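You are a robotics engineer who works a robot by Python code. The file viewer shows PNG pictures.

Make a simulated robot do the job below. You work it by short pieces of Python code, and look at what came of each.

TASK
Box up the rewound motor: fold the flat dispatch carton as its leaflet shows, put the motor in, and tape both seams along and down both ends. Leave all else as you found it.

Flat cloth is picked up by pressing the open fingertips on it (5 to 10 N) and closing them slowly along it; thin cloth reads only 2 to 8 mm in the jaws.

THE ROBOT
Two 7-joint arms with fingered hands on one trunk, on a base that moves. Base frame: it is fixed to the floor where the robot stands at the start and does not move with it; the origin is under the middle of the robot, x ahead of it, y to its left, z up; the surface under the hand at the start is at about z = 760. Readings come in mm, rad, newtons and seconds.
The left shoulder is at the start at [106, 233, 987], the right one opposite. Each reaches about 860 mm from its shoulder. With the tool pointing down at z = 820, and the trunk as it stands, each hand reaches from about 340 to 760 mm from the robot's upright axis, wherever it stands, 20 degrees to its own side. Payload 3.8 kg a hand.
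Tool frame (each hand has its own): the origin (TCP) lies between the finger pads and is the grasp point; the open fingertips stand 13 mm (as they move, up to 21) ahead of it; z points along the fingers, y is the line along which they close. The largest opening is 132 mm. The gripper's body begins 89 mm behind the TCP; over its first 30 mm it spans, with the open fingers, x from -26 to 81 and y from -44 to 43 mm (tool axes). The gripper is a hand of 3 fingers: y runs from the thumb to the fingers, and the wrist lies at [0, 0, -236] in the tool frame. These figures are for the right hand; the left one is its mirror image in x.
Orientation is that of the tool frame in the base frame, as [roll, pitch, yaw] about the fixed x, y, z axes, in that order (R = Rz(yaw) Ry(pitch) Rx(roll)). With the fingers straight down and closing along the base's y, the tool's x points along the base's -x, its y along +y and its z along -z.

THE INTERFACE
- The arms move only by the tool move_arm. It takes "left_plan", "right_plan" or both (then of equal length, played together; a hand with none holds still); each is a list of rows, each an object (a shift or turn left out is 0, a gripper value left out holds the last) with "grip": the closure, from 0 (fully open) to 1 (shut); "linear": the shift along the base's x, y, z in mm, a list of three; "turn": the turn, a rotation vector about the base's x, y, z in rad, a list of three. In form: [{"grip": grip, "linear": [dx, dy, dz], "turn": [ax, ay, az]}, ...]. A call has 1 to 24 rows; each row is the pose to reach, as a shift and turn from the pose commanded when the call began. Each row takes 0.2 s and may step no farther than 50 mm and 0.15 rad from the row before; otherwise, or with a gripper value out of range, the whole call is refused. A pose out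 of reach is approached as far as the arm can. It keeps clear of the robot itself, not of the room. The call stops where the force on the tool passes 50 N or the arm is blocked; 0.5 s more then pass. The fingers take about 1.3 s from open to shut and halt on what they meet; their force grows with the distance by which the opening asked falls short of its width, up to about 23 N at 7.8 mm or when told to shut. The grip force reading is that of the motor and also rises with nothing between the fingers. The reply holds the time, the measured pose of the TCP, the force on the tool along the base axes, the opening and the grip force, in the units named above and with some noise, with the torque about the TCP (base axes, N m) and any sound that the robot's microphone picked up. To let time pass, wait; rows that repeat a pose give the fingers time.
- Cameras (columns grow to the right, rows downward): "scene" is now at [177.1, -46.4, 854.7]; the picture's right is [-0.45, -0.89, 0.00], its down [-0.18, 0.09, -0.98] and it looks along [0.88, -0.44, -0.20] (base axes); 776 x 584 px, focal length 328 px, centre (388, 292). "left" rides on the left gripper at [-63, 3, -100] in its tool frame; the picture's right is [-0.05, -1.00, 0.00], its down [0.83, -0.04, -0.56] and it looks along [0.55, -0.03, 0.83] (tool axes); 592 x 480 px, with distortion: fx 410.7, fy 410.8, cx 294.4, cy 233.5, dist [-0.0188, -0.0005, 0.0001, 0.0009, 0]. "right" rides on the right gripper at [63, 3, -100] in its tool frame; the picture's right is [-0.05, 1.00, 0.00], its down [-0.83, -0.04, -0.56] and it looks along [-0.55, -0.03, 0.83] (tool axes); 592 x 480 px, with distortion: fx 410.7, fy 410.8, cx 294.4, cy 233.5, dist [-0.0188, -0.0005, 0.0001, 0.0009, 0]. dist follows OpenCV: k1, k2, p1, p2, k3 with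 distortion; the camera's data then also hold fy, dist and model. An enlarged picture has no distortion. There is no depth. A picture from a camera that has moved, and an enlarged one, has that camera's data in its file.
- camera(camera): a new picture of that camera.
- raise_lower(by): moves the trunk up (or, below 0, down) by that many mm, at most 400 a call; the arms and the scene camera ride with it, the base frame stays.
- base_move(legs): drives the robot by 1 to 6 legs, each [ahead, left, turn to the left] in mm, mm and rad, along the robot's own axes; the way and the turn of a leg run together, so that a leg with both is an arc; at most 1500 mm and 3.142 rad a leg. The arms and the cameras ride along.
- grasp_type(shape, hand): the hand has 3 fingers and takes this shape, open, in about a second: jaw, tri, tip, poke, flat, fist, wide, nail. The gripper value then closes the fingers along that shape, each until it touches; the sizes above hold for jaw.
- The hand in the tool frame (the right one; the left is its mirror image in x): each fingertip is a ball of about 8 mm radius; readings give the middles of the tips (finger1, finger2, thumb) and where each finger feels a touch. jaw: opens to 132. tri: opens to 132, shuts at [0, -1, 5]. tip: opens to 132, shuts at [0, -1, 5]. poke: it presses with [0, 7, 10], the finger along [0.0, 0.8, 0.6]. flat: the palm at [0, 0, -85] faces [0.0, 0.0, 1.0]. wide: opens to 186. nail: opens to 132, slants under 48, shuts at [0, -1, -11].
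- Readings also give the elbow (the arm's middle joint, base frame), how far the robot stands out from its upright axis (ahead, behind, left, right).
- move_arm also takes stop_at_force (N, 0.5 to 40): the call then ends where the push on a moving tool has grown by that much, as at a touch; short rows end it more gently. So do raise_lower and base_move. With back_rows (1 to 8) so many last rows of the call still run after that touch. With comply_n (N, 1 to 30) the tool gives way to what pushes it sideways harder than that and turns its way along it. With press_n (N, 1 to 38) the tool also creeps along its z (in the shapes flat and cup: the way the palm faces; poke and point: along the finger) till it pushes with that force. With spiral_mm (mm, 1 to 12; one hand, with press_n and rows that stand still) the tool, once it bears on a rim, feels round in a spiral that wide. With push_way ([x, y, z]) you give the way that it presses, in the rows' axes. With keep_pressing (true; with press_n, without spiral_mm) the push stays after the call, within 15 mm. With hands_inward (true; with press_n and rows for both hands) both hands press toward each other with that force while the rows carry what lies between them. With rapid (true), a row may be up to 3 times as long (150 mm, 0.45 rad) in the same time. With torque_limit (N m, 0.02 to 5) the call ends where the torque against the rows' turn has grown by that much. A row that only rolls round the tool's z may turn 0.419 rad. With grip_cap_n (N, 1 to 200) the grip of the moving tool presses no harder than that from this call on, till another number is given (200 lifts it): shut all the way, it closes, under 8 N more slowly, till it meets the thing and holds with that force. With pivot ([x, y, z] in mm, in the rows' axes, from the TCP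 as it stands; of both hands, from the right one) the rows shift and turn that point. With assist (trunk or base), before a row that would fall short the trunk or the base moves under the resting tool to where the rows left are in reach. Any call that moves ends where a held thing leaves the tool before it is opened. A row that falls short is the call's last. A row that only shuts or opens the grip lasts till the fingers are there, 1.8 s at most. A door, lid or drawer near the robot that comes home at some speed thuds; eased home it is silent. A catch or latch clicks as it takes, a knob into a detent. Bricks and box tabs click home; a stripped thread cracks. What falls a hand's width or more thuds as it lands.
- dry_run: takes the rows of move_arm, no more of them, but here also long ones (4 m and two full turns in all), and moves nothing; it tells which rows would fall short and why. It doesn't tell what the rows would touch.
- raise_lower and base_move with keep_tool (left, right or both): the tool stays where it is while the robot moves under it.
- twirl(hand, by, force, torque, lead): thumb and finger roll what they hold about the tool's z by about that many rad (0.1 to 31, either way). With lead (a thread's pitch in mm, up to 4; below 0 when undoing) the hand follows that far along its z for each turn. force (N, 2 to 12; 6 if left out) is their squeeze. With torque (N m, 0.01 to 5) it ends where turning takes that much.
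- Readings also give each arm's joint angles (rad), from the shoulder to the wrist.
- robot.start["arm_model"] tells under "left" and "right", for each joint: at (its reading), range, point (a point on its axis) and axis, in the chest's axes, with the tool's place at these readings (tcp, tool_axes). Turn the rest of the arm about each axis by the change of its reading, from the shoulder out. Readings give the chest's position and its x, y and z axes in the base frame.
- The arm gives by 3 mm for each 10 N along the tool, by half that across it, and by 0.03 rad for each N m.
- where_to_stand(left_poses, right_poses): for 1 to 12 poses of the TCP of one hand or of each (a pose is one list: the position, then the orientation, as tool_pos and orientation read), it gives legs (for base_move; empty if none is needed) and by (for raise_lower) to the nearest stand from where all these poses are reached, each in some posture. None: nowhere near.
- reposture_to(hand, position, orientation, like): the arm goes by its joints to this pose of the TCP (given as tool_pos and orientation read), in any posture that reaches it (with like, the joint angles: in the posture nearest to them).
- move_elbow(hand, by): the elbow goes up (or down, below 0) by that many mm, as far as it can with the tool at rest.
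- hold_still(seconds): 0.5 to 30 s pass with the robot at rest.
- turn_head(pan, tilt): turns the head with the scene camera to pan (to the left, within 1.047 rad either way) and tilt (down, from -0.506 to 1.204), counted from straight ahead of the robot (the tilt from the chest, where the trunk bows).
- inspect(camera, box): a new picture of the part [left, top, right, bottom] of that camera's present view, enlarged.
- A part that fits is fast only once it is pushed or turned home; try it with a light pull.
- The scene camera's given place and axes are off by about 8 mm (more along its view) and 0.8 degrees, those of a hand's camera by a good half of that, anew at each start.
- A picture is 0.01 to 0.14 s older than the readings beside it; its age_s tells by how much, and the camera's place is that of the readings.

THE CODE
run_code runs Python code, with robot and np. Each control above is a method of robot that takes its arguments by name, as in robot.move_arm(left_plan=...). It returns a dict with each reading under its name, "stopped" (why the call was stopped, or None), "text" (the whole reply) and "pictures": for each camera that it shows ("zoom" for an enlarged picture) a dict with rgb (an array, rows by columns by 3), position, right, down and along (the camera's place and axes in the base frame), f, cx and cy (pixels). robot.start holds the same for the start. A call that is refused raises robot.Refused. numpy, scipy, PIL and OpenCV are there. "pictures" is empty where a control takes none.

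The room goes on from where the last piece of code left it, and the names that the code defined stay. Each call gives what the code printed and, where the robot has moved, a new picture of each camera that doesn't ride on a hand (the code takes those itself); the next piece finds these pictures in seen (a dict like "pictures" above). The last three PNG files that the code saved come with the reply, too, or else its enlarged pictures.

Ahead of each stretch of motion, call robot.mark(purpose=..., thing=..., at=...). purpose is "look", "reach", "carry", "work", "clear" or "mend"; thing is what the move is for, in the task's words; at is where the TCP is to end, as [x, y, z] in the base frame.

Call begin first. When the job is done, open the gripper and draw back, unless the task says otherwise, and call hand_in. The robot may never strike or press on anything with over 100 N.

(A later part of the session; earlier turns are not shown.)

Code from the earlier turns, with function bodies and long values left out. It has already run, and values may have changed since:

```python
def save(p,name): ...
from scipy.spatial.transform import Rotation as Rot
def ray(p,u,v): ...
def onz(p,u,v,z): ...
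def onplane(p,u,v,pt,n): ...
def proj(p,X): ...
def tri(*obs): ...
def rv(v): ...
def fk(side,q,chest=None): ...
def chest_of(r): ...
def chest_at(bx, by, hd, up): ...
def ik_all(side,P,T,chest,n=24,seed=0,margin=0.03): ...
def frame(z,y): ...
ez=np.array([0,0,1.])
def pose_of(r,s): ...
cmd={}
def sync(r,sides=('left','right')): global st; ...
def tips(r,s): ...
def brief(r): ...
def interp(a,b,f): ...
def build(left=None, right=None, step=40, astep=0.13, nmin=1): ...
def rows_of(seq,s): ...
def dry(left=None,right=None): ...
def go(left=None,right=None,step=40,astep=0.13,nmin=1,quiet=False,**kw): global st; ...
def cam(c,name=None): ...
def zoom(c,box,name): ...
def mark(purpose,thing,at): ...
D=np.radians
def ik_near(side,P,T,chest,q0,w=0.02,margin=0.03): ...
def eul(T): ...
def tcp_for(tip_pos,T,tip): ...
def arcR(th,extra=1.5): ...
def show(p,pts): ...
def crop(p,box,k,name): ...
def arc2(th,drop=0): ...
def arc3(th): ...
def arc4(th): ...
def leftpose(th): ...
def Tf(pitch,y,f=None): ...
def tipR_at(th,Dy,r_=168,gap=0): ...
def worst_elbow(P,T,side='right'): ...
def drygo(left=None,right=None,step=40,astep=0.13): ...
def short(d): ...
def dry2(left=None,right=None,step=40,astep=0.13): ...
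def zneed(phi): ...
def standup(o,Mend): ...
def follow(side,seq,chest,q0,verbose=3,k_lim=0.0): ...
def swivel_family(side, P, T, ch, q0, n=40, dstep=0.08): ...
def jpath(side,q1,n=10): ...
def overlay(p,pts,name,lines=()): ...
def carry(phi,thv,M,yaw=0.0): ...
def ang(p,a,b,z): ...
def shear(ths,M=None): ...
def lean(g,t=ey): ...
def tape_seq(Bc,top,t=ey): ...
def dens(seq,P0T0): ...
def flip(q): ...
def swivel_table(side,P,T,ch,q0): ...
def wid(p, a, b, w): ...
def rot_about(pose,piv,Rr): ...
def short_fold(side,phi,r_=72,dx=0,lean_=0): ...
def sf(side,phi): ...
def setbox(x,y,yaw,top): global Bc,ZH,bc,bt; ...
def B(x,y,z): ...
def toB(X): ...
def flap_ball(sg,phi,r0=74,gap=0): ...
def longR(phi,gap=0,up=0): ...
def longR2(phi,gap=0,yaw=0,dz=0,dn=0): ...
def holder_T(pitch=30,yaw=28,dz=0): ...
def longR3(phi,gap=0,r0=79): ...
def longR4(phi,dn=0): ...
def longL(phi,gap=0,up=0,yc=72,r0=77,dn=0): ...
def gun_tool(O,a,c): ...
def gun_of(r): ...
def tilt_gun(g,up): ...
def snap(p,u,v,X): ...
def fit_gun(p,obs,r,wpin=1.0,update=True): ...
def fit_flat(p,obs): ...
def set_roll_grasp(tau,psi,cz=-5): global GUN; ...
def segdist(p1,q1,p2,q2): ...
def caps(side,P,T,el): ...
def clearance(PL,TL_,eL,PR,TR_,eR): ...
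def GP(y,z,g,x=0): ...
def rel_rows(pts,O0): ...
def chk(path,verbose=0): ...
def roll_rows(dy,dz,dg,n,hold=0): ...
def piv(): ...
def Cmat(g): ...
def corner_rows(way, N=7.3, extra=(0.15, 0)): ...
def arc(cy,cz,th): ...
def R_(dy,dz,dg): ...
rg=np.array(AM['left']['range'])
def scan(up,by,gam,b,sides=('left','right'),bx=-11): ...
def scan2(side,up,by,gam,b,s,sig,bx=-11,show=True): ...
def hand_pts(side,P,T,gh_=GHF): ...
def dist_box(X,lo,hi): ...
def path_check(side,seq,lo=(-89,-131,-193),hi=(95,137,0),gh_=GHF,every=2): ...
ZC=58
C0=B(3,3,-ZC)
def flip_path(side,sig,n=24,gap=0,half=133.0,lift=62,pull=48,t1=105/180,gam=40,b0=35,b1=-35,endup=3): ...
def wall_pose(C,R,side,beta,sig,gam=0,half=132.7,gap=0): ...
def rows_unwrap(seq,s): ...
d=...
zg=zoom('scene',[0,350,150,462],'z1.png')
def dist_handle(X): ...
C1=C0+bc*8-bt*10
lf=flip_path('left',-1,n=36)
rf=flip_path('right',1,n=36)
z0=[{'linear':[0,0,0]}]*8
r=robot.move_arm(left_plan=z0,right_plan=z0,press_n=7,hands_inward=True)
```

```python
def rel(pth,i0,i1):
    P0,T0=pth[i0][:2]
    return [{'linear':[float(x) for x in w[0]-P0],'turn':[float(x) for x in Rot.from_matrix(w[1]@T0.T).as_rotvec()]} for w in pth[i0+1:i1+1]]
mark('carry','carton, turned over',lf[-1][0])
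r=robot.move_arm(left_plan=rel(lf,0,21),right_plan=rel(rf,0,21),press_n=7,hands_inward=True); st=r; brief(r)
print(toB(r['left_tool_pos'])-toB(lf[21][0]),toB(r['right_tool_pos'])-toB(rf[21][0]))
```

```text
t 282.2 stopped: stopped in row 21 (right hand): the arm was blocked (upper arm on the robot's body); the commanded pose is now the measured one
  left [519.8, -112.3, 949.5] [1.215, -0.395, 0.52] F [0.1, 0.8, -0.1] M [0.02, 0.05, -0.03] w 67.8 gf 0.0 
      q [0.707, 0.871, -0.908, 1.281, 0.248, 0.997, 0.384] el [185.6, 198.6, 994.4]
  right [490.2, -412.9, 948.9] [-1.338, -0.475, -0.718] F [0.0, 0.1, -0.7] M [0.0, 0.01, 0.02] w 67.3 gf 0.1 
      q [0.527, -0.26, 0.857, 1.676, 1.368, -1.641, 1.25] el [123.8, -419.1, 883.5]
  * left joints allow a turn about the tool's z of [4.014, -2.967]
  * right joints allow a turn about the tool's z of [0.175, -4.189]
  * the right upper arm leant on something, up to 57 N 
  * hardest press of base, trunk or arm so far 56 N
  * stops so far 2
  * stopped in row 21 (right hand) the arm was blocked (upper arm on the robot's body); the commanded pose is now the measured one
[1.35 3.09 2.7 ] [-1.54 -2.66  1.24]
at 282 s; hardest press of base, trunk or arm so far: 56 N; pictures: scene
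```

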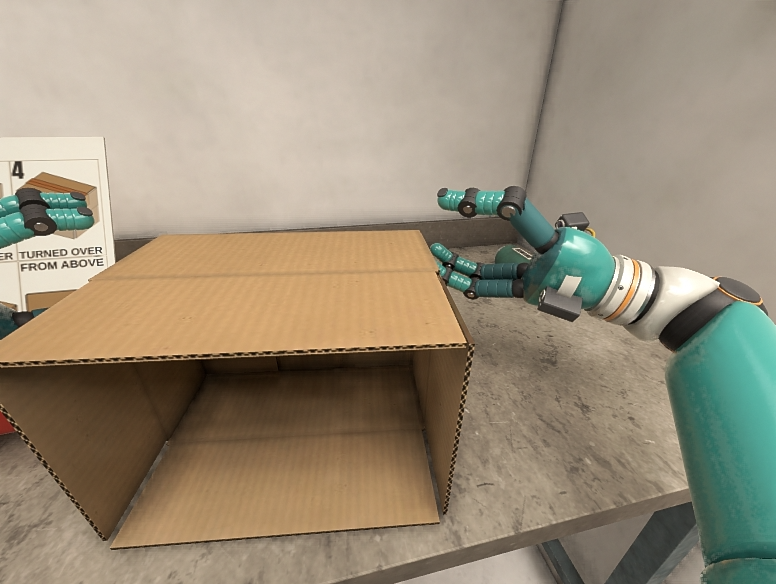

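```python
p=cam('scene','s.png'); zs=zoom('scene',[0,200,500,576],'z1.png'); pl=cam('left','l.png'); pr=cam('right','r.png')
for n_,uv,z in [('farL',(158,235),944),('farR',(420,231),944),('creaseL',(88,280),944),('creaseR',(440,273),944),('tipR',(469,343),944),('botL',(110,547),760),('botR',(440,521),760)]: print(n_,onz(p,*uv,z).round(1),toB(onz(p,*uv,z)).round(1))
print(st['text'])
```

```text
farL [ 573.  -126.9  944. ] [  9.9 138.5  -9. ]
farR [ 517.  -395.5  944. ] [ -22.4 -134.    -9. ]
creaseL [ 468.9 -111.2  944. ] [-95.1 145.1  -9. ]
creaseR [ 413.3 -375.8  944. ] [-127.5 -123.4   -9. ]
tipR [ 324.9 -356.6  944. ] [-217.2 -111.9   -9. ]
botL [373.3 -99.7 760. ] [-191.3  148.2 -193. ]
botR [ 326.4 -355.   760. ] [-215.8 -110.2 -193. ]
time_s: 282.2
left_tool_pos: [519.8, -112.3, 949.5]
left_orientation: [1.215, -0.395, 0.52]
left_force: [0.1, 0.8, -0.1]
left_torque: [0.02, 0.05, -0.03]
left_gripper_width: 67.8
left_finger_force: 0.0
left_shape: jaw
left_fingertips: [[-12.2, 43.4, 4.9], [11.7, 41.8, 4.6], [-0.1, -42.5, 4.1]]
left_joint angles: [0.707, 0.871, -0.908, 1.281, 0.248, 0.997, 0.384]
left_elbow: [185.6, 198.6, 994.4]
right_tool_pos: [490.2, -412.9, 948.9]
right_orientation: [-1.338, -0.475, -0.718]
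right_force: [0.0, 0.1, -0.7]
right_torque: [0.0, 0.01, 0.02]
right_gripper_width: 67.3
right_finger_force: 0.1
right_shape: jaw
right_fingertips: [[12.2, 41.9, 4.6], [-12.5, 41.5, 4.6], [0.0, -42.7, 4.4]]
right_joint angles: [0.527, -0.26, 0.857, 1.676, 1.368, -1.641, 1.25]
right_elbow: [123.8, -419.1, 883.5]
left joints allow a turn about the tool's z of: [4.014, -2.967]
right joints allow a turn about the tool's z of: [0.175, -4.189]
the right upper arm leant on something, up to 57 N
trunk travel left (down, up): [-475.0, 7.0]
robot x, y, heading: [-10.7, -248.4, -0.0]
stands out: [566.0, 280.0, 523.0, 405.0]
chest position: [-20.6, -251.6, 1178.2]
chest axes: [[0.988, -0.0022, -0.1543], [0.0023, 1.0, -0.0001], [0.1543, -0.0003, 0.988]]
head pan, tilt: [-0.251, 0.501]
hardest press of base, trunk or arm so far: 56 N
stops so far: 2
stopped in row 21 (right hand): the arm was blocked (upper arm on the robot's body); the commanded pose is now the measured one
at 282 s; hardest press of base, trunk or arm so far: 56 N; pictures: z1.png, l.png, r.png
```

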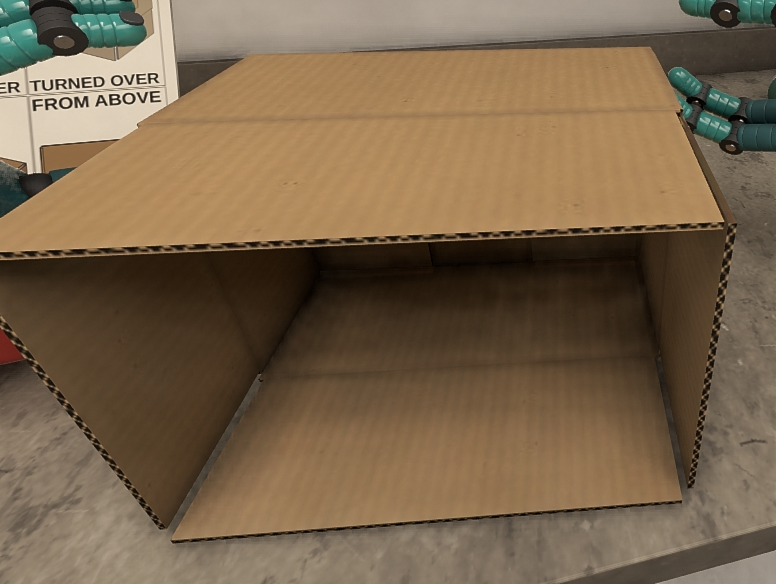

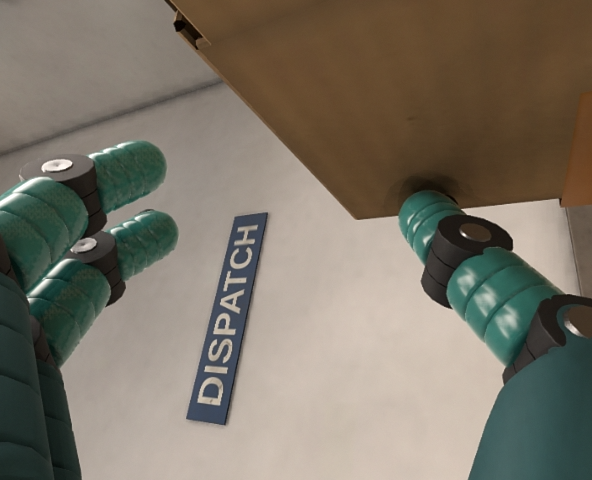

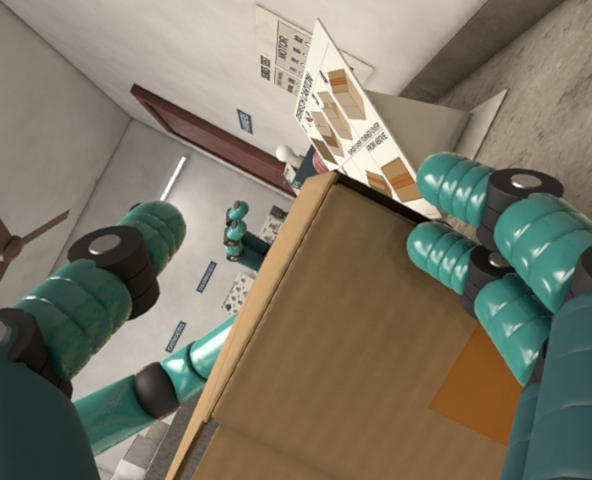

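```python
sync(st)
ch=chest_of(st)
for q,e in swivel_family('right',*cmd['right'],ch,st['right_joint angles'])[::3]: print(q,e.round())
def quarter_path(side,sig,n=18,beta=-35,gam=0,half=135.5,endup=3,Cs=np.array([493,-252.4,852.]),Ce=np.array([566,-270,812.]),y0=-11.3,y1=-5.,lift=38):
    # box frame bc/bt is at yaw -5; extra yaw applied about the centre
    out=[]
    for i in range(n+1):
        u=i/n; th=np.pi/2*(1+u)
        C=Cs+(Ce+ez*endup-Cs)*u+ez*lift*np.sin(np.pi*u)**0.6
        Ry=rv(ez*D(y0+(y1-y0)*u+5.)); R=rv(bt*th)
        P,T=wall_pose(np.zeros(3),R,side,beta,sig,gam,half=half)
        out.append((C+Ry@P,Ry@T,C,Ry@R))
    return out
for side in ('left','right'):
  for sig in (1,-1):
    pth=quarter_path(side,sig)
    P,T=cmd[side]; print(side,sig,'turn to start',np.degrees(Rot.from_matrix(pth[0][1]@T.T).as_rotvec()@T[:,2]).round())
    seenb=set()
    for q,e in ik_all(side,*pth[0][:2],ch,n=12):
        k=int(np.sign(q[5]))
        if k in seenb: continue
        seenb.add(k)
        for q1,e1 in swivel_family(side,*pth[0][:2],ch,q,n=30)[::4]:
            if not(0.2<q1[1]<1.0): continue
            fo=follow(side,pth,ch,q1,0); er=max(f[2] for f in fo); Q=np.array([f[0] for f in fo]); m=np.minimum(Q-rg[:,0],rg[:,1]-Q).min(); E=np.array([f[1] for f in fo])
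            if er<0.01 and m>0.15: print('   m %.2f'%m,Q[0],Q[-1],E[0].round(),E[-1].round(),'j2min %.2f'%Q[:,1].min())
print([int(min((C+R@(bc*x+ez*z))[2] for x in(-92,92) for z in (52,52-193))-760) for P,T,C,R in pth])
```

```text
[ 0.73 -0.38  1.19  1.69  1.17 -1.86  1.18] [ 162. -377.  915.]
[ 0.52 -0.26  0.85  1.68  1.37 -1.64  1.25] [ 123. -417.  883.]
[ 0.37 -0.1   0.57  1.68  1.56 -1.4   1.28] [  92. -470.  864.]
[ 0.27  0.11  0.31  1.67  1.77 -1.15  1.25] [  69. -535.  860.]
[ 0.23  0.34  0.08  1.67  2.03 -0.92  1.16] [  60. -599.  874.]
[ 0.23  0.54 -0.12  1.67  2.32 -0.74  0.99] [  63. -652.  899.]
[ 0.27  0.7  -0.3   1.67  2.65 -0.63  0.77] [  73. -691.  927.]
left 1 turn to start 156.0
left -1 turn to start -26.0
   m 0.16 [ 0.53  0.72 -0.6   1.18 -0.34  0.93  1.14] [ 1.3   0.67 -1.56  0.63 -0.31  1.16  2.84] [152. 174. 950.] [ 310.   96. 1088.] j2min 0.67
   m 0.29 [ 0.67  0.85 -0.96  1.19  0.08  0.9   0.89] [ 1.41  0.65 -1.93  0.63  0.07  1.14  2.71] [178. 195. 989.] [ 319.   86. 1108.] j2min 0.65
   m 0.33 [ 0.86  0.93 -1.34  1.2   0.49  0.96  0.65] [ 1.48  0.61 -2.24  0.62  0.4   1.17  2.61] [ 210.  200. 1028.] [ 327.   71. 1120.] j2min 0.61
   m 0.56 [ 0.44  0.3   0.13  1.18  1.94 -1.26 -1.63] [ 1.03  0.47 -0.33  0.62  1.63 -1.45 -0.07] [128.  76. 887.] [ 285.   73. 1019.] j2min 0.30
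   m 0.52 [ 0.45  0.52 -0.23  1.18  2.34 -1.06 -1.77] [ 1.14  0.62 -0.96  0.63  2.24 -1.26 -0.14] [132. 133. 912.] [ 295.   96. 1052.] j2min 0.52
right 1 turn to start 24.0
   m 0.50 [ 0.02  0.33 -0.07  1.84 -1.51  0.63 -1.35] [ 0.92  0.54 -0.26  0.79 -1.53  1.51 -0.03] [ -11. -598.  869.] [ 258. -608.  999.] j2min 0.33
   m 0.59 [ 0.08  0.62 -0.32  1.84 -1.16  0.33 -1.51] [ 1.16  0.8  -1.26  0.81 -0.59  1.17 -0.22] [  10. -673.  905.] [ 281. -647. 1075.] j2min 0.62
   m 0.58 [ 0.14  0.75 -0.47  1.84 -0.7   0.2  -1.87] [ 1.37  0.8  -1.84  0.81 -0.04  1.1  -0.44] [  29. -703.  929.] [ 302. -634. 1118.] j2min 0.75
   m 0.38 [ 0.17  0.82 -0.55  1.85 -0.23  0.16 -2.29] [ 1.49  0.75 -2.19  0.8   0.32  1.12 -0.59] [  41. -717.  943.] [ 315. -615. 1138.] j2min 0.75
   m 0.18 [ 0.21  0.87 -0.62  1.85  0.24  0.16 -2.71] [ 1.54  0.7  -2.39  0.8   0.53  1.16 -0.67] [  52. -727.  955.] [ 322. -600. 1147.] j2min 0.70
right -1 turn to start -150.0
   m 0.16 [ 0.06  0.5  -0.27  1.72 -0.77  0.47  1.27] [ 1.3   0.95 -1.67  1.09 -0.16  0.82  2.85] [   3. -643.  887.] [ 277. -676. 1122.] j2min 0.50
   m 0.39 [ 0.11  0.65 -0.43  1.72 -0.3   0.38  0.91] [ 1.47  0.9  -2.05  1.09  0.26  0.83  2.61] [  22. -679.  910.] [ 297. -655. 1154.] j2min 0.65
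   m 0.27 [ 0.18  0.77 -0.58  1.73  0.17  0.37  0.52] [ 1.57  0.84 -2.29  1.08  0.54  0.87  2.47] [  42. -704.  931.] [ 310. -634. 1171.] j2min 0.77
   m 0.18 [ 0.28  0.88 -0.76  1.73  0.63  0.43  0.15] [ 1.61  0.81 -2.38  1.08  0.64  0.9   2.42] [  68. -725.  957.] [ 315. -625. 1177.] j2min 0.81
   m 0.16 [ 0.45  1.   -1.05  1.74  1.04  0.58 -0.14] [ 1.61  0.8  -2.41  1.08  0.67  0.91  2.41] [ 108. -742.  993.] [ 316. -623. 1178.] j2min 0.80
[0, 7, 8, 8, 8, 8, 8, 9, 9, 9, 10, 10, 11, 11, 12, 12, 11, 10, 3]
at 282 s; hardest press of base, trunk or arm so far: 56 N; pictures: none, as the robot has not moved
```

```python
def quarter_path(side,sig,n=18,b0=-8,b1=-32,gam=35,half=135.5,endup=3,off=25,Cs=np.array([493,-252.4,852.]),Ce=np.array([552,-270,812.]),y0=-11.3,y1=-5.,lift=44):
    out=[]
    for i in range(n+1):
        u=i/n; th=np.pi/2*(1+u)
        C=Cs+(Ce+ez*endup-Cs)*u+ez*lift*np.sin(np.pi*u)**0.6
        Ry=rv(ez*D(y0+(y1-y0)*u+5.)); R=rv(bt*th)
        P,T=wall_pose(R@(-bc*off-ez*3),R,side,b0+(b1-b0)*min(1,u/0.7),sig,gam,half=half)
        out.append((C+Ry@P,Ry@T,C,Ry@R))
    return out
lq=quarter_path('left',-1); rq=quarter_path('right',1)
for nm,pth in (('left',lq),('right',rq)):
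    for P,T,C,R in pth[::6]:
        H=hand_pts(nm,P,T); q=lambda X: (np.c_[bc,bt,ez].T@(R.T@(X-C))+np.array([0,0,-52])).round()
        print(nm,[q(H[k][0]).tolist() for k in('f1','f2','th')],'table',min((round(X[2]-r-760),k) for k,(X,r) in H.items()),'wrist',H['wrist'][0].round())
    q0=follow(nm,dens([pth[0][:2]+(None,)],cmd[nm]),ch,st[nm+'_joint angles'],0)[-1][0]; print('natural',q0)
    for q1,e1 in swivel_family(nm,*pth[0][:2],ch,q0,n=30)[::3]:
        fo=follow(nm,pth,ch,q1,0); er=max(f[2] for f in fo); Q=np.array([f[0] for f in fo]); m=np.minimum(Q-rg[:,0],rg[:,1]-Q).min(); E=np.array([f[1] for f in fo])
        if er<0.01 and m>0.1: print('   m %.2f'%m,Q[0],Q[-1],E[0].round(),E[-1].round(),'j2min %.2f'%Q[:,1].min())
print([int(min((C+R@(bc*x+ez*z))[2] for x in(-92,92) for z in (52,52-193))-760) for P,T,C,R in pth])
```

```text
left [[-66.0, 147.0, -70.0], [-52.0, 143.0, -90.0], [11.0, 143.0, -31.0]] table (36, 'wrist') wrist [541. 128. 851.]
left [[-64.0, 151.0, -72.0], [-52.0, 144.0, -90.0], [12.0, 144.0, -33.0]] table (68, 'wrist') wrist [502. 120. 883.]
left [[-63.0, 156.0, -73.0], [-52.0, 144.0, -91.0], [13.0, 144.0, -34.0]] table (67, 'kt') wrist [474.  98. 921.]
left [[-62.0, 156.0, -74.0], [-52.0, 144.0, -91.0], [13.0, 144.0, -34.0]] table (29, 'kt') wrist [518.  84. 916.]
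natural [ 1.07  0.54 -1.25  0.3  -0.    1.77  0.42]
right [[3.0, -147.0, -22.0], [17.0, -144.0, -41.0], [-60.0, -144.0, -81.0]] table (48, 'wrist') wrist [ 383. -620.  863.]
right [[4.0, -151.0, -24.0], [17.0, -144.0, -42.0], [-59.0, -144.0, -82.0]] table (76, 'k2') wrist [ 381. -614.  909.]
right [[5.0, -156.0, -26.0], [18.0, -144.0, -42.0], [-58.0, -143.0, -83.0]] table (67, 'k1') wrist [ 401. -603.  952.]
right [[5.0, -156.0, -26.0], [18.0, -144.0, -42.0], [-58.0, -143.0, -83.0]] table (21, 'f1') wrist [ 485. -615.  936.]
natural [ 0.52 -0.13  0.8   1.45  1.32 -1.85  1.02]
   m 0.23 [ 0.47 -0.08  0.7   1.45  1.39 -1.78  1.03] [ 0.78  0.03  0.72  1.21  0.77 -1.72  2.51] [ 123. -473.  874.] [ 214. -491.  924.] j2min -0.15
   m 0.34 [ 0.37  0.09  0.41  1.44  1.63 -1.55  1.05] [ 0.66  0.24  0.33  1.2   1.14 -1.5   2.66] [  99. -527.  867.] [ 193. -554.  916.] j2min 0.08
   m 0.27 [ 0.31  0.3   0.15  1.44  1.88 -1.33  1.  ] [ 0.63  0.52 -0.11  1.2   1.54 -1.21  2.73] [  86. -586.  875.] [ 186. -627.  940.] j2min 0.30
   m 0.37 [ 0.31  0.5  -0.1   1.44  2.15 -1.13  0.9 ] [ 0.75  0.82 -0.66  1.21  2.08 -0.87  2.64] [  87. -640.  898.] [ 203. -688. 1002.] j2min 0.50
   m 0.24 [ 0.35  0.69 -0.35  1.44  2.45 -0.98  0.75] [ 0.97  0.97 -1.15  1.21  2.63 -0.68  2.37] [  98. -682.  929.] [ 229. -705. 1063.] j2min 0.69
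[0, 9, 11, 12, 13, 13, 14, 14, 15, 15, 16, 16, 16, 16, 16, 16, 15, 12, 3]
at 282 s; hardest press of base, trunk or arm so far: 56 N; pictures: none, as the robot has not moved
```

```python
X,e=tri((p,105,137),(pr,318,18)); print('leaflet top right',X.round(),e,'bottom right',onz(p,122,357,760).round(),'bottom further left',onz(p,0,370,760).round())
LT,LB,LB2=X,onz(p,122,357,760),onz(p,0,370,760)
nL=np.cross(LT-LB,LB2-LB); nL/=np.linalg.norm(nL); nL*=-np.sign(nL[0]); print(nL)
def dist_gun(X):
    d1=np.linalg.norm([max(0,np.hypot(X[0]-476,X[1]-144)-55),max(0,X[2]-820)])
    d2=np.linalg.norm(np.maximum(0,np.maximum(np.array([488,-36,760])-X,X-np.array([532,100,806]))))
    return min(d1,d2)
def evalq(name,**kw):
    lq=quarter_path('left',-1,**kw); rq=quarter_path('right',1,**kw); print(name,kw)
    Hs=[hand_pts('left',w[0],w[1]) for w in lq]
    print('  gun',min((round(dist_gun(X)-r),k) for H in Hs for k,(X,r) in H.items()),'leaflet',min((round((X-LB)@nL-r),k) for H in Hs for k,(X,r) in H.items() if X[1]>-60),
      'table',min((round(X[2]-r-760),k,s_) for s_,pp in (('left',lq),('right',rq)) for w in pp for k,(X,r) in hand_pts(s_,w[0],w[1]).items()))
    for nm,pth in (('left',lq),('right',rq)):
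        q0=follow(nm,dens([pth[0][:2]+(None,)],cmd[nm]),ch,st[nm+'_joint angles'],0)[-1][0]
        fam=[(q0,None)] if nm=='left' else swivel_family(nm,*pth[0][:2],ch,q0,n=30)[::3]
        for q1,e1 in fam:
            fo=follow(nm,pth,ch,q1,0); er=max(f[2] for f in fo); Q=np.array([f[0] for f in fo]); m=np.minimum(Q-rg[:,0],rg[:,1]-Q).min(); E=np.array([f[1] for f in fo])
            if nm=='left' or (er<0.01 and Q[:,1].min()>0.05): print('  ',nm,'m %.2f er %.2f'%(m,er),Q[0],Q[-1],E[0].round(),E[-1].round())
    return lq,rq
_=evalq('a',b0=-40,b1=-40,gam=0,off=15,Ce=np.array([525,-270,812.]))
_=evalq('b',b0=-38,b1=-38,gam=10,off=30,Ce=np.array([525,-270,812.]))
```

```text
leaflet top right [ 785.  -20. 1025.] [0.5, 0.5] bottom right [630. -10. 760.] bottom further left [640. 133. 760.]
[-0.86  0.06  0.51]
a {'b0': -40, 'b1': -40, 'gam': 0, 'off': 15, 'Ce': array([ 525., -270.,  812.])}
  gun (-12, 'wrist') leaflet (92, 'palm') table (34, 'wrist', 'left')
   left m 0.30 er 0.00 [ 0.68  0.95 -1.06  1.36  0.34  0.77  0.71] [ 1.61  0.74 -2.26  0.99  0.33  0.93  2.6 ] [ 172.  216. 1009.] [ 326.   98. 1172.]
   right m 0.05 er 0.00 [ 0.1   0.76 -0.48  1.95  1.99 -0.04  1.71] [ 1.34  0.94 -1.67  1.09  2.81 -0.95  2.88] [  19. -705.  930.] [ 283. -672. 1132.]
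   right m 0.04 er 0.00 [ 0.11  0.78 -0.5   1.95  2.34 -0.03  1.37] [ 1.34  0.94 -1.68  1.09  2.82 -0.95  2.88] [  22. -709.  933.] [ 283. -671. 1133.]
   right m 0.03 er 0.00 [ 0.12  0.78 -0.5   1.95  2.68 -0.02  1.04] [ 1.35  0.94 -1.69  1.09  2.83 -0.95  2.87] [  24. -710.  935.] [ 284. -671. 1134.]
b {'b0': -38, 'b1': -38, 'gam': 10, 'off': 30, 'Ce': array([ 525., -270.,  812.])}
  gun (-29, 'wrist') leaflet (87, 'palm') table (22, 'wrist', 'left')
   left m 0.45 er 0.00 [ 0.68  0.89 -1.02  1.26  0.3   0.93  0.61] [ 1.53  0.79 -2.12  1.03  0.31  0.83  2.43] [177. 203. 997.] [ 317.  117. 1158.]
   right m 0.03 er 0.00 [-0.01  0.13  0.07  1.89  1.58 -0.74  1.57] [ 0.82  0.16  0.51  1.13  0.8  -1.83  2.98] [ -25. -537.  855.] [ 232. -522.  941.]
   right m 0.02 er 0.00 [-0.    0.38 -0.13  1.89  1.81 -0.48  1.52] [ 0.81  0.17  0.49  1.13  0.82 -1.82  2.99] [ -20. -609.  873.] [ 231. -526.  941.]
   right m 0.09 er 0.00 [ 0.03  0.55 -0.28  1.89  2.12 -0.3   1.32] [ 1.27  0.98 -1.57  1.14  2.77 -0.84  2.75] [  -6. -657.  895.] [ 271. -685. 1123.]
   right m 0.05 er 0.00 [ 0.06  0.65 -0.37  1.89  2.46 -0.21  1.04] [ 1.29  0.98 -1.6   1.14  2.81 -0.83  2.73] [   6. -680.  910.] [ 272. -684. 1126.]
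   right m 0.03 er 0.00 [ 0.09  0.71 -0.43  1.9   2.81 -0.18  0.72] [ 1.3   0.98 -1.63  1.14  2.84 -0.83  2.72] [  15. -694.  921.] [ 274. -683. 1129.]
at 282 s; hardest press of base, trunk or arm so far: 56 N; pictures: none, as the robot has not moved
```

```python
def roll_to(side,Pt,Tt,sign,k=8):
    # path with a roll about the tool's z in the given sense
    P,T=cmd[side]; out=[]
    zr=np.cross(T[:,2],Tt[:,2]); an=np.arcsin(np.linalg.norm(zr)); zr=zr/np.linalg.norm(zr)*an
    T1=rv(zr)@T; ro=Rot.from_matrix(T1.T@Tt).as_rotvec()[2]
    if ro*sign<0 and abs(ro)>0.5: ro+=sign*2*np.pi
    for i in range(1,k+1): u=i/k; out.append((P+(Pt-P)*u,rv(zr*u)@T@rv([0,0,ro*u])))
    return out,ro
def evalq(name,sl,sr,**kw):
    lq=quarter_path('left',sl,**kw); rq=quarter_path('right',sr,**kw); print(name,kw)
    Hs=[hand_pts('left',w[0],w[1]) for w in lq]
    print('  gun',min((round(dist_gun(X)-r),k) for H in Hs for k,(X,r) in H.items()),'leaflet',min((round((X-LB)@nL-r),k) for H in Hs for k,(X,r) in H.items() if X[1]>-60),
      'table',min((round(X[2]-r-760),k,s_) for s_,pp in (('left',lq),('right',rq)) for w in pp for k,(X,r) in hand_pts(s_,w[0],w[1]).items()))
    for nm,pth in (('left',lq),('right',rq)):
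        best=None
        for sg in (1,-1):
            tr,ro=roll_to(nm,*pth[0][:2],sg,k=24); fo=follow(nm,tr,ch,st[nm+'_joint angles'],0)
            if max(f[2] for f in fo)<0.01 and (best is None or abs(fo[-1][0][6])<abs(best[0][6])): best=(fo[-1][0],ro)
        if best is None: print(nm,'no way'); continue
        q0=best[0]; print('  ',nm,'roll %.2f'%best[1],q0)
        fam=[(q0,None)] if nm=='left' else swivel_family(nm,*pth[0][:2],ch,q0,n=30)[::3]
        for q1,e1 in fam:
            fo=follow(nm,pth,ch,q1,0); er=max(f[2] for f in fo); Q=np.array([f[0] for f in fo]); m=np.minimum(Q-rg[:,0],rg[:,1]-Q).min(); E=np.array([f[1] for f in fo])
            if nm=='left' or (er<0.01 and Q[:,1].min()>-0.05): print('  ',nm,'m %.2f er %.2f'%(m,er),Q[0],Q[-1],E[0].round(),E[-1].round())
    return lq,rq
_=evalq('a',1,-1,b0=-45,b1=-45,gam=-12,off=8,Ce=np.array([535,-270,812.]))
_=evalq('b',1,-1,b0=-40,b1=-25,gam=-20,off=8,Ce=np.array([535,-270,812.]))
```

```text
a {'b0': -45, 'b1': -45, 'gam': -12, 'off': 8, 'Ce': array([ 535., -270.,  812.])}
  gun (19, 'k2') leaflet (59, 'palm') table (38, 'kt', 'right')
   left roll 2.66 [ 0.48  0.92 -0.63  1.62 -0.76  0.44 -1.45]
   left m 0.05 er 0.04 [ 0.48  0.92 -0.63  1.62 -0.76  0.44 -1.45] [ 1.38  0.38 -1.53  0.09 -0.56  1.63 -0.25] [128. 224. 986.] [ 328.   -1. 1081.]
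   right roll -2.46 [ 0.02 -0.33  0.38  1.97  1.16 -1.07 -1.15]
   right m 0.27 er 0.00 [-0.06  0.21 -0.07  1.96  1.32 -0.51 -0.88] [ 0.82  0.37  0.09  1.1   1.1  -1.74  0.43] [ -42. -559.  861.] [ 237. -576.  959.]
   right m 0.34 er 0.00 [-0.02  0.47 -0.27  1.96  1.31 -0.24 -0.69] [ 0.81  0.44 -0.03  1.1   1.22 -1.67  0.46] [ -25. -633.  883.] [ 236. -594.  966.]
   right m 0.39 er 0.00 [ 0.02  0.6  -0.38  1.97  1.07 -0.1  -0.36] [ 0.82  0.49 -0.12  1.1   1.31 -1.61  0.48] [  -9. -667.  901.] [ 236. -607.  973.]
   right m 0.42 er 0.00 [ 0.04  0.64 -0.42  1.97  0.75 -0.06 -0.01] [ 0.84  0.6  -0.32  1.1   1.5  -1.49  0.5 ] [  -3. -677.  907.] [ 238. -632.  991.]
   right m 0.41 er 0.00 [ 0.05  0.66 -0.44  1.97  0.42 -0.05  0.33] [ 0.91  0.74 -0.6   1.11  1.75 -1.33  0.49] [   0. -681.  911.] [ 244. -658. 1021.]
   right m 0.41 er 0.00 [ 0.06  0.67 -0.45  1.97  0.09 -0.05  0.68] [ 1.03  0.86 -0.95  1.11  2.05 -1.16  0.43] [   3. -685.  913.] [ 256. -675. 1063.]
   right m 0.40 er 0.00 [ 0.06  0.69 -0.47  1.97 -0.25 -0.05  1.02] [ 1.21  0.93 -1.34  1.12  2.38 -1.01  0.3 ] [   5. -688.  915.] [ 272. -678. 1107.]
   right m 0.05 er 0.00 [ 0.07  0.7  -0.48  1.97 -0.58 -0.05  1.36] [ 1.74  0.75 -2.52  1.11  0.49  0.93  2.77] [   8. -691.  918.] [ 326. -599. 1209.]
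   right m 0.07 er 0.00 [ 0.09  0.73 -0.51  1.97 -0.91 -0.08  1.71] [ 1.73  0.76 -2.5   1.11  0.47  0.92  2.78] [  12. -697.  923.] [ 325. -602. 1208.]
b {'b0': -40, 'b1': -25, 'gam': -20, 'off': 8, 'Ce': array([ 535., -270.,  812.])}
  gun (16, 'cam') leaflet (32, 'wrist') table (20, 'cam', 'left')
   left roll 2.51 [ 0.6   0.97 -0.72  1.56 -0.74  0.56 -1.3 ]
   left m 0.04 er 0.11 [ 0.6   0.97 -0.72  1.56 -0.74  0.56 -1.3 ] [ 1.25  0.5  -1.45  0.28 -0.31  1.62 -0.16] [ 155.  228. 1011.] [ 311.   50. 1057.]
   right roll -2.33 [ 0.1  -0.3   0.44  1.98  1.08 -1.23 -0.96]
   right m 0.35 er 0.00 [-0.01  0.13  0.06  1.97  1.24 -0.79 -0.73] [ 0.83  0.42  0.08  0.78  1.47 -1.66  0.27] [ -24. -540.  855.] [ 241. -589.  969.]
   right m 0.46 er 0.00 [ 0.    0.41 -0.15  1.97  1.3  -0.5  -0.58] [ 0.84  0.53 -0.2   0.78  1.74 -1.54  0.27] [ -17. -620.  877.] [ 240. -613.  981.]
   right m 0.50 er 0.00 [ 0.06  0.66 -0.35  1.97  1.26 -0.24 -0.37] [ 0.86  0.6  -0.39  0.79  1.93 -1.47  0.25] [   6. -683.  912.] [ 242. -627.  992.]
   right m 0.50 er 0.00 [ 0.12  0.77 -0.47  1.98  1.01 -0.11 -0.04] [ 0.9   0.68 -0.63  0.79  2.15 -1.38  0.21] [  23. -709.  933.] [ 246. -641. 1009.]
   right m 0.20 er 0.00 [ 0.14  0.82 -0.51  1.98  0.69 -0.08  0.31] [ 1.46  0.72 -2.36  0.79  0.65  1.28  2.74] [  31. -718.  942.] [ 313. -613. 1124.]
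   right m 0.24 er 0.00 [ 0.15  0.84 -0.54  1.98  0.36 -0.06  0.66] [ 1.44  0.73 -2.31  0.79  0.6   1.27  2.76] [  35. -722.  947.] [ 311. -617. 1122.]
   right m 0.20 er 0.00 [ 0.16  0.85 -0.56  1.98  0.03 -0.06  1.01] [ 1.41  0.76 -2.19  0.79  0.48  1.24  2.8 ] [  38. -725.  951.] [ 306. -625. 1117.]
   right m 0.13 er 0.00 [ 0.18  0.87 -0.58  1.98 -0.31 -0.06  1.35] [ 1.35  0.79 -2.01  0.8   0.31  1.21  2.87] [  41. -728.  954.] [ 299. -636. 1108.]
   right m 0.08 er 0.00 [ 0.19  0.89 -0.61  1.98 -0.64 -0.07  1.7 ] [ 1.3   0.81 -1.86  0.8   0.17  1.2   2.92] [  45. -732.  959.] [ 292. -643. 1100.]
at 282 s; hardest press of base, trunk or arm so far: 56 N; pictures: none, as the robot has not moved
```

```python
ch=chest_at(-11,-248,0,110); print(ch[0])
_=evalq('a',1,-1,b0=-45,b1=-38,gam=-8,off=12,Ce=np.array([548,-270,812.]))
_=evalq('b',-1,-1,b0=-45,b1=-38,gam=-8,off=12,Ce=np.array([548,-270,812.]))
```

```text
[   9.52 -248.   1087.98]
a {'b0': -45, 'b1': -38, 'gam': -8, 'off': 12, 'Ce': array([ 548., -270.,  812.])}
  gun (20, 'k2') leaflet (43, 'cam') table (39, 'kt', 'right')
   left roll 2.72 [ 0.6   1.17 -0.51  1.95 -0.82  0.28 -1.24]
   left m 0.54 er 0.00 [ 0.6   1.17 -0.51  1.95 -0.82  0.28 -1.24] [ 1.58  0.84 -1.35  0.82 -0.59  1.4  -0.01] [145. 269. 945.] [ 345.  121. 1040.]
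   right roll -2.52 [ 0.2  -0.3   0.38  2.3   1.07 -1.14 -0.9 ]
   right m 0.13 er 0.00 [ 0.11 -0.03  0.19  2.3   1.09 -0.86 -0.73] [ 0.96  0.41  0.28  1.4   1.19 -1.88  0.57] [ -21. -486.  761.] [ 260. -577.  856.]
   right m 0.15 er 0.00 [ 0.08  0.25  0.03  2.29  1.03 -0.6  -0.51] [ 0.94  0.51  0.16  1.4   1.33 -1.77  0.61] [ -25. -571.  772.] [ 255. -604.  864.]
   right m 0.16 er 0.00 [ 0.09  0.48 -0.1   2.29  0.86 -0.4  -0.21] [ 0.93  0.64 -0.02  1.39  1.49 -1.63  0.63] [ -14. -636.  795.] [ 251. -639.  881.]
   right m 0.16 er 0.00 [ 0.11  0.62 -0.18  2.3   0.6  -0.29  0.13] [ 0.96  0.82 -0.25  1.4   1.7  -1.44  0.63] [  -1. -673.  815.] [ 249. -676.  913.]
   right m 0.15 er 0.00 [ 0.13  0.72 -0.24  2.3   0.29 -0.25  0.48] [ 1.03  0.99 -0.53  1.4   1.94 -1.25  0.58] [  10. -696.  831.] [ 252. -705.  958.]
   right m 0.15 er 0.00 [ 0.15  0.8  -0.3   2.3  -0.02 -0.24  0.84] [ 1.18  1.13 -0.86  1.41  2.19 -1.07  0.48] [  21. -713.  845.] [ 260. -721. 1007.]
   right m 0.15 er 0.00 [ 0.18  0.87 -0.35  2.3  -0.33 -0.25  1.19] [ 1.4   1.22 -1.24  1.42  2.47 -0.94  0.33] [  32. -728.  860.] [ 271. -723. 1055.]
   right m 0.04 er 0.00 [ 0.22  0.96 -0.43  2.3  -0.63 -0.3   1.54] [ 2.13  1.03 -2.52  1.4   0.48  0.87  2.69] [  49. -745.  880.] [ 324. -643. 1183.]
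   right m 0.05 er 0.00 [ 0.31  1.09 -0.57  2.31 -0.88 -0.41  1.86] [ 2.13  1.04 -2.51  1.4   0.47  0.87  2.7 ] [  75. -764.  911.] [ 324. -644. 1182.]
   right m 0.09 er 0.00 [ 0.49  1.24 -0.81  2.32 -1.03 -0.58  2.11] [ 2.11  1.06 -2.47  1.41  0.43  0.86  2.73] [ 113. -778.  953.] [ 322. -649. 1179.]
b {'b0': -45, 'b1': -38, 'gam': -8, 'off': 12, 'Ce': array([ 548., -270.,  812.])}
  gun (19, 'wrist') leaflet (63, 'palm') table (39, 'kt', 'left')
   left roll -0.56 [ 0.73  1.26 -0.83  1.9   0.55  0.34  0.71]
   left m 0.20 er 0.00 [ 0.73  1.26 -0.83  1.9   0.55  0.34  0.71] [ 2.02  0.87 -2.37  1.11  0.33  1.06  2.81] [164. 274. 975.] [ 353.  106. 1146.]
   right roll -2.52 [ 0.2  -0.3   0.38  2.3   1.07 -1.14 -0.9 ]
   right m 0.13 er 0.00 [ 0.11 -0.03  0.19  2.3   1.09 -0.86 -0.73] [ 0.96  0.41  0.28  1.4   1.19 -1.88  0.57] [ -21. -486.  761.] [ 260. -577.  856.]
   right m 0.15 er 0.00 [ 0.08  0.25  0.03  2.29  1.03 -0.6  -0.51] [ 0.94  0.51  0.16  1.4   1.33 -1.77  0.61] [ -25. -571.  772.] [ 255. -604.  864.]
   right m 0.16 er 0.00 [ 0.09  0.48 -0.1   2.29  0.86 -0.4  -0.21] [ 0.93  0.64 -0.02  1.39  1.49 -1.63  0.63] [ -14. -636.  795.] [ 251. -639.  881.]
   right m 0.16 er 0.00 [ 0.11  0.62 -0.18  2.3   0.6  -0.29  0.13] [ 0.96  0.82 -0.25  1.4   1.7  -1.44  0.63] [  -1. -673.  815.] [ 249. -676.  913.]
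   right m 0.15 er 0.00 [ 0.13  0.72 -0.24  2.3   0.29 -0.25  0.48] [ 1.03  0.99 -0.53  1.4   1.94 -1.25  0.58] [  10. -696.  831.] [ 252. -705.  958.]
   right m 0.15 er 0.00 [ 0.15  0.8  -0.3   2.3  -0.02 -0.24  0.84] [ 1.18  1.13 -0.86  1.41  2.19 -1.07  0.48] [  21. -713.  845.] [ 260. -721. 1007.]
   right m 0.15 er 0.00 [ 0.18  0.87 -0.35  2.3  -0.33 -0.25  1.19] [ 1.4   1.22 -1.24  1.42  2.47 -0.94  0.33] [  32. -728.  860.] [ 271. -723. 1055.]
   right m 0.04 er 0.00 [ 0.22  0.96 -0.43  2.3  -0.63 -0.3   1.54] [ 2.13  1.03 -2.52  1.4   0.48  0.87  2.69] [  49. -745.  880.] [ 324. -643. 1183.]
   right m 0.05 er 0.00 [ 0.31  1.09 -0.57  2.31 -0.88 -0.41  1.86] [ 2.13  1.04 -2.51  1.4   0.47  0.87  2.7 ] [  75. -764.  911.] [ 324. -644. 1182.]
   right m 0.09 er 0.00 [ 0.49  1.24 -0.81  2.32 -1.03 -0.58  2.11] [ 2.11  1.06 -2.47  1.41  0.43  0.86  2.73] [ 113. -778.  953.] [ 322. -649. 1179.]
at 282 s; hardest press of base, trunk or arm so far: 56 N; pictures: none, as the robot has not moved
```

```python
ch=chest_of(st)
KW=dict(gam=-8,off=12,Ce=np.array([522,-268,812.]),y1=-2.)
lq=quarter_path('left',1,b0=-46,b1=-38,**KW); rq=quarter_path('right',-1,b0=-36,b1=-36,**KW)
bt2=rv(ez*D(-6.3))@bt; bc2=rv(ez*D(-6.3))@bc
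def dist_side_box(X):
    q=X-np.array([493,-252.4,852.]); q=np.array([q@bc2,q@bt2,q[2]]); return np.linalg.norm(np.maximum(0,np.maximum(np.array([-143,-134,-92])-q,q-np.array([53,134,92]))))
def clr(side,seq):
    Hs=[hand_pts(side,w[0],w[1]) for w in seq]
    print('  ',side,'box',min((round(dist_side_box(X)-r),k,i) for i,H in enumerate(Hs) for k,(X,r) in H.items()),'gun',min((round(dist_gun(X)-r),k,i) for i,H in enumerate(Hs) for k,(X,r) in H.items()),'table',min((round(X[2]-r-760),k,i) for i,H in enumerate(Hs) for k,(X,r) in H.items()),'ymin',min((round(X[1]-r),k) for H in Hs for k,(X,r) in H.items()))
# left: rows
PLp=lq[0][0]+bt2*30
tr,ro=roll_to('left',PLp,lq[0][1],1,k=22)
P,T=cmd['left']
ltr=[(w[0]+bt2*35*np.sin(np.pi*(i+1)/22)**0.5*(i<21)+ez*(P[2]-PLp[2])*((i+1)/22-((i+1)/22)**3),w[1],None) for i,w in enumerate(tr)]
clr('left',ltr); fo=follow('left',ltr+lq,ch,st['left_joint angles'],5); clr('left',lq[1:])
# right: by joints
PRp=rq[0][0]-bt2*45+ez*25
sols=ik_all('right',PRp,rq[0][1],ch,n=20); q=[s_[0] for s_ in sols if s_[0][5]<0 and abs(s_[0][6])<2][0]
fam=swivel_family('right',PRp,rq[0][1],ch,q,n=40); qR=min(fam,key=lambda f:abs(f[0][1]-0.42))[0]; print(qR)
q0=np.array(st['right_joint angles']); seq=[fk('right',q0+(qR-q0)*u,ch) for u in np.linspace(0,1,16)]
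clr('right',seq[1:]); print([(s_[0].round().tolist(),s_[2][3].round().tolist()) for s_ in seq[::3]])
fo=follow('right',rq,ch,qR,4)
```

```text
left box (15, 'f2', 6) gun (-2, 'k2', 21) table (44, 'k1', 21) ymin (-114, 'f2')
    left 0 [ 0.69  0.9  -0.88  1.28  0.22  1.    0.3 ] [ 181.  205. 1003.] 
    left 5 [ 0.61  0.96 -0.75  1.37  0.06  0.88 -0.18] [ 159.  224. 1008.] 
    left 10 [ 0.54  0.98 -0.63  1.45 -0.14  0.76 -0.63] [ 140.  234. 1007.] 
    left 15 [ 0.47  0.97 -0.54  1.51 -0.37  0.66 -1.07] [126. 236. 999.] 
    left 20 [ 0.42  0.92 -0.51  1.55 -0.64  0.57 -1.51] [115. 227. 982.] 
    left 25 [ 0.71  1.12 -0.89  1.72 -0.75  0.33 -1.11] [ 166.  249. 1058.] 
    left 30 [ 1.11  1.17 -1.25  1.6  -0.71  0.53 -0.6 ] [ 224.  233. 1128.] 
    left 35 [ 1.26  1.01 -1.37  1.27 -0.61  0.89 -0.33] [ 268.  188. 1129.] 
    left 40 [ 1.29  0.65 -1.45  0.6  -0.51  1.36 -0.19] [ 311.   90. 1086.] 
   left box (-8, 'f1', 9) gun (16, 'cam', 17) table (49, 'th', 17) ymin (-135, 'th')
[-0.03  0.42  0.    1.91  1.8  -0.63 -1.18]
   right box (24, 'f2', 0) gun (395, 'th', 13) table (64, 'kt', 14) ymin (-685, 'wrist')
[([492.0, -414.0, 950.0], [126.0, -418.0, 884.0]), ([500.0, -445.0, 956.0], [104.0, -463.0, 868.0]), ([500.0, -460.0, 957.0], [75.0, -506.0, 859.0]), ([491.0, -460.0, 947.0], [43.0, -549.0, 858.0]), ([473.0, -453.0, 925.0], [8.0, -589.0, 865.0]), ([444.0, -442.0, 890.0], [-28.0, -626.0, 881.0])]
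    right 0 [ 0.01  0.34 -0.09  1.85  1.74 -0.58 -1.23] [ -18. -598.  869.] 
    right 4 [ 0.13  0.58 -0.16  1.96  1.37 -0.6  -0.34] [  30. -666.  902.] 
    right 8 [ 0.3   0.67 -0.15  1.89  1.37 -0.85  0.07] [  83. -684.  925.] 
    right 12 [ 0.48  0.71 -0.2   1.69  1.51 -1.08  0.26] [ 139. -686.  950.] 
    right 16 [ 0.69  0.68 -0.28  1.34  1.64 -1.31  0.33] [ 196. -664.  973.] 
    right 18 [ 0.8   0.62 -0.34  1.06  1.68 -1.42  0.29] [ 228. -640.  985.]
at 282 s; hardest press of base, trunk or arm so far: 56 N; pictures: none, as the robot has not moved
```

```python
KW=dict(gam=-3,off=24,Ce=np.array([520,-268,812.]),y1=-2.)
lq=quarter_path('left',1,b0=-46,b1=-38,**KW); rq=quarter_path('right',-1,b0=-36,b1=-36,**KW)
PLp=lq[0][0]+bt2*16
tr,ro=roll_to('left',PLp,lq[0][1],1,k=22)
P,T=cmd['left']
ltr=[(w[0]+bt2*30*np.sin(np.pi*(i+1)/22)**0.5*(i<21)+ez*(P[2]-PLp[2])*((i+1)/22-((i+1)/22)**3),w[1],None) for i,w in enumerate(tr)]
clr('left',ltr); fo=follow('left',ltr+lq,ch,st['left_joint angles'],0); print(fo[-1][0],max(f[2] for f in fo))
PRp=rq[0][0]-bt2*35+ez*12
fam=swivel_family('right',PRp,rq[0][1],ch,qR,n=20); qR=min(fam,key=lambda f:abs(f[0][1]-0.42))[0]; print(qR)
seq=[fk('right',q0+(qR-q0)*u,ch) for u in np.linspace(0,1,16)]; clr('right',seq[1:])
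print(short(dry2(left=ltr,step=50,astep=0.15)))
mark('mend','carton, right end wall, new grip after it slipped',PRp)
r=robot.reposture_to(hand='right',position=[float(x) for x in PRp],orientation=[float(x) for x in eul(rq[0][1])],like=[float(x) for x in qR]); sync(r,('right',)); brief(r)
```

```text
left box (6, 'f2', 6) gun (3, 'wrist', 0) table (53, 'k1', 21) ymin (-116, 'f2')
[ 1.29  0.68 -1.44  0.66 -0.52  1.28 -0.24] 0.0009082399620169463
[-0.02  0.42 -0.05  1.87  1.94 -0.59 -1.39]
   right box (23, 'f2', 0) gun (385, 'th', 12) table (60, 'kt', 14) ymin (-679, 'wrist')
every row is in reach
t 286.1 stopped: None
  left [520.0, -112.0, 949.4] [1.215, -0.395, 0.52] F [-0.8, -0.4, -0.1] M [0.0, 0.03, -0.03] w 68.3 gf 0.1 
      q [0.707, 0.873, -0.906, 1.285, 0.248, 0.995, 0.384] el [185.9, 200.2, 1001.4]
  right [446.3, -432.2, 887.9] [1.525, -0.097, 2.317] F [-1.1, -0.4, 0.0] M [0.01, 0.0, 0.02] w 68.0 gf 0.0 
      q [-0.016, 0.417, -0.037, 1.866, 1.937, -0.599, -1.395] el [-27.5, -622.1, 881.2]
  * the right upper arm leant on something, up to 25 N 
  * hardest press of base, trunk or arm so far 56 N
  * stops so far 2
at 286 s; hardest press of base, trunk or arm so far: 56 N; pictures: scene
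```

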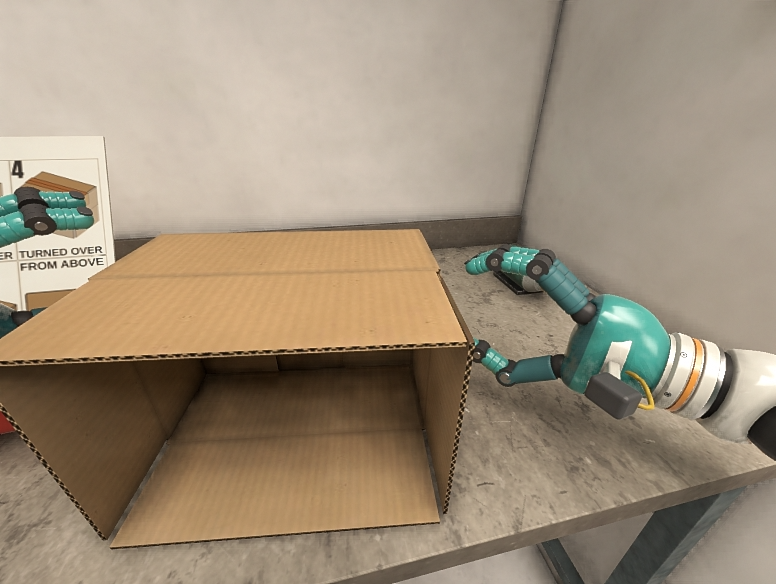

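```python
ltr=[(w[0]+(bt2*36+ez*8)*np.sin(np.pi*(i+1)/22)**0.5*(i<21)+ez*(P[2]-PLp[2])*((i+1)/22-((i+1)/22)**3),w[1],None) for i,w in enumerate(tr)]
clr('left',ltr)
mark('mend','carton, left end wall, new grip after it slipped',PLp)
r=go(left=ltr,step=50,astep=0.15,quiet=True); print(r['left_force'],r['left_joint angles'],r['stopped'])
mark('reach','carton, both end walls, to finish turning it over',lq[0][0])
r=go(left=[(lq[0][0]+bt2*3,lq[0][1],None)],right=[(rq[0][0]-bt2*3,rq[0][1],None)],step=9,quiet=True); print(r['left_force'],r['right_force'])
z0=[{'linear':[0,0,0]}]*9
r=robot.move_arm(left_plan=z0,right_plan=z0,press_n=8,hands_inward=True); st=r; brief(r)
print(toB(r['left_tool_pos'])-toB(lq[0][0]),toB(r['right_tool_pos'])-toB(rq[0][0]))
print(short(robot.dry_run(left_plan=rel(lq,0,18),right_plan=rel(rq,0,18))))
```

```text
left box (13, 'f2', 7) gun (6, 'wrist', 0) table (53, 'k1', 21) ymin (-114, 'f2')
[0.7, -0.1, 0.5] [0.38, 0.827, -0.461, 1.587, -0.737, 0.529, -1.674] None
[0.5, -0.2, -0.4] [-0.6, -1.1, -0.2]
t 294.6 stopped: None
  left [511.6, -100.8, 878.2] [-1.674, 0.036, -2.532] F [1.7, 8.3, 0.3] M [-0.37, 0.06, 0.09] w 68.4 gf 0.1 
      q [0.384, 0.815, -0.482, 1.62, -0.752, 0.476, -1.655] el [106.7, 206.1, 954.0]
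  right [452.0, -397.1, 877.2] [1.528, -0.092, 2.314] F [-0.5, -8.2, -0.9] M [0.0, -0.03, -0.02] w 68.1 gf 0.1 
      q [0.014, 0.379, -0.122, 1.847, 1.881, -0.525, -1.407] el [-14.8, -610.1, 869.0]
  * left_mean force [1.53, 6.43, 0.59]
  * left_touch [None, None, [4.0, -47.7, 13.3]]
  * right_mean force [-1.69, -6.88, 0.32]
  * right_touch [[15.8, 43.1, 15.1], None, [5.1, -49.2, 12.9]]
  * left joints allow a turn about the tool's z of [1.571, -6.109]
  * right joints allow a turn about the tool's z of [5.061, -1.571]
  * hardest press of base, trunk or arm so far 56 N
  * stops so far 2
[0.94 1.26 1.15] [-1.37  0.91  1.29]
every row is in reach
at 295 s; hardest press of base, trunk or arm so far: 56 N; pictures: scene
```

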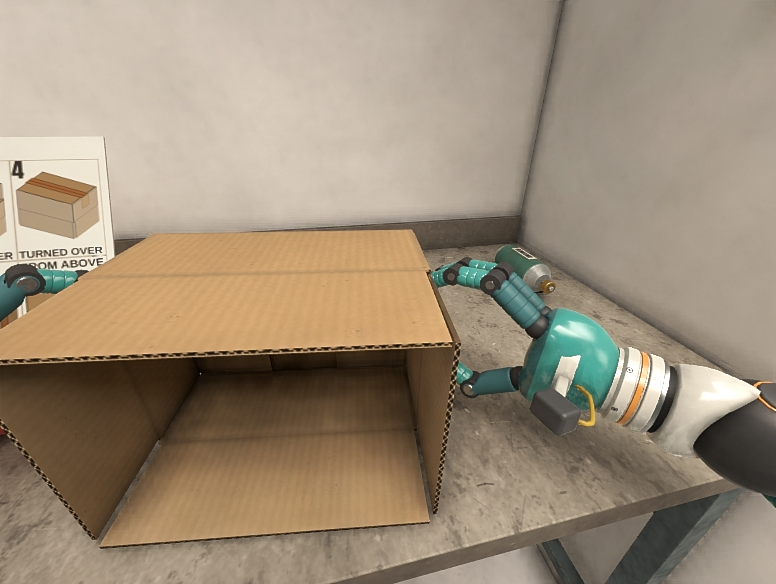

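```python
pl=cam('left','l.png'); pr=cam('right','r.png')
print(st['left_fingertips'],st['right_fingertips'])
P,T=pose_of(st,'left')
for t_ in st['left_fingertips']: X=P+T@np.array(t_); print(X.round(1),(X@bt2).round(1))
P,T=pose_of(st,'right')
for t_ in st['right_fingertips']: X=P+T@np.array(t_); print(X.round(1),(X@bt2).round(1))
```

```text
[[-12.5, 41.8, 5.5], [12.1, 43.3, 5.4], [-0.8, -43.1, 3.9]] [[11.9, 41.8, 6.5], [-12.5, 41.5, 4.6], [0.5, -44.5, 4.3]]
[523.8 -93.7 836.5] 10.7
[ 503.5 -107.6  834.2] -6.8
[ 515.8 -108.   920.7] -4.9
[ 450.1 -388.   920.2] -292.3
[ 465.1 -407.2  917.5] -308.1
[ 453.5 -389.5  833.2] -293.1
at 295 s; hardest press of base, trunk or arm so far: 56 N; pictures: l.png, r.png
```

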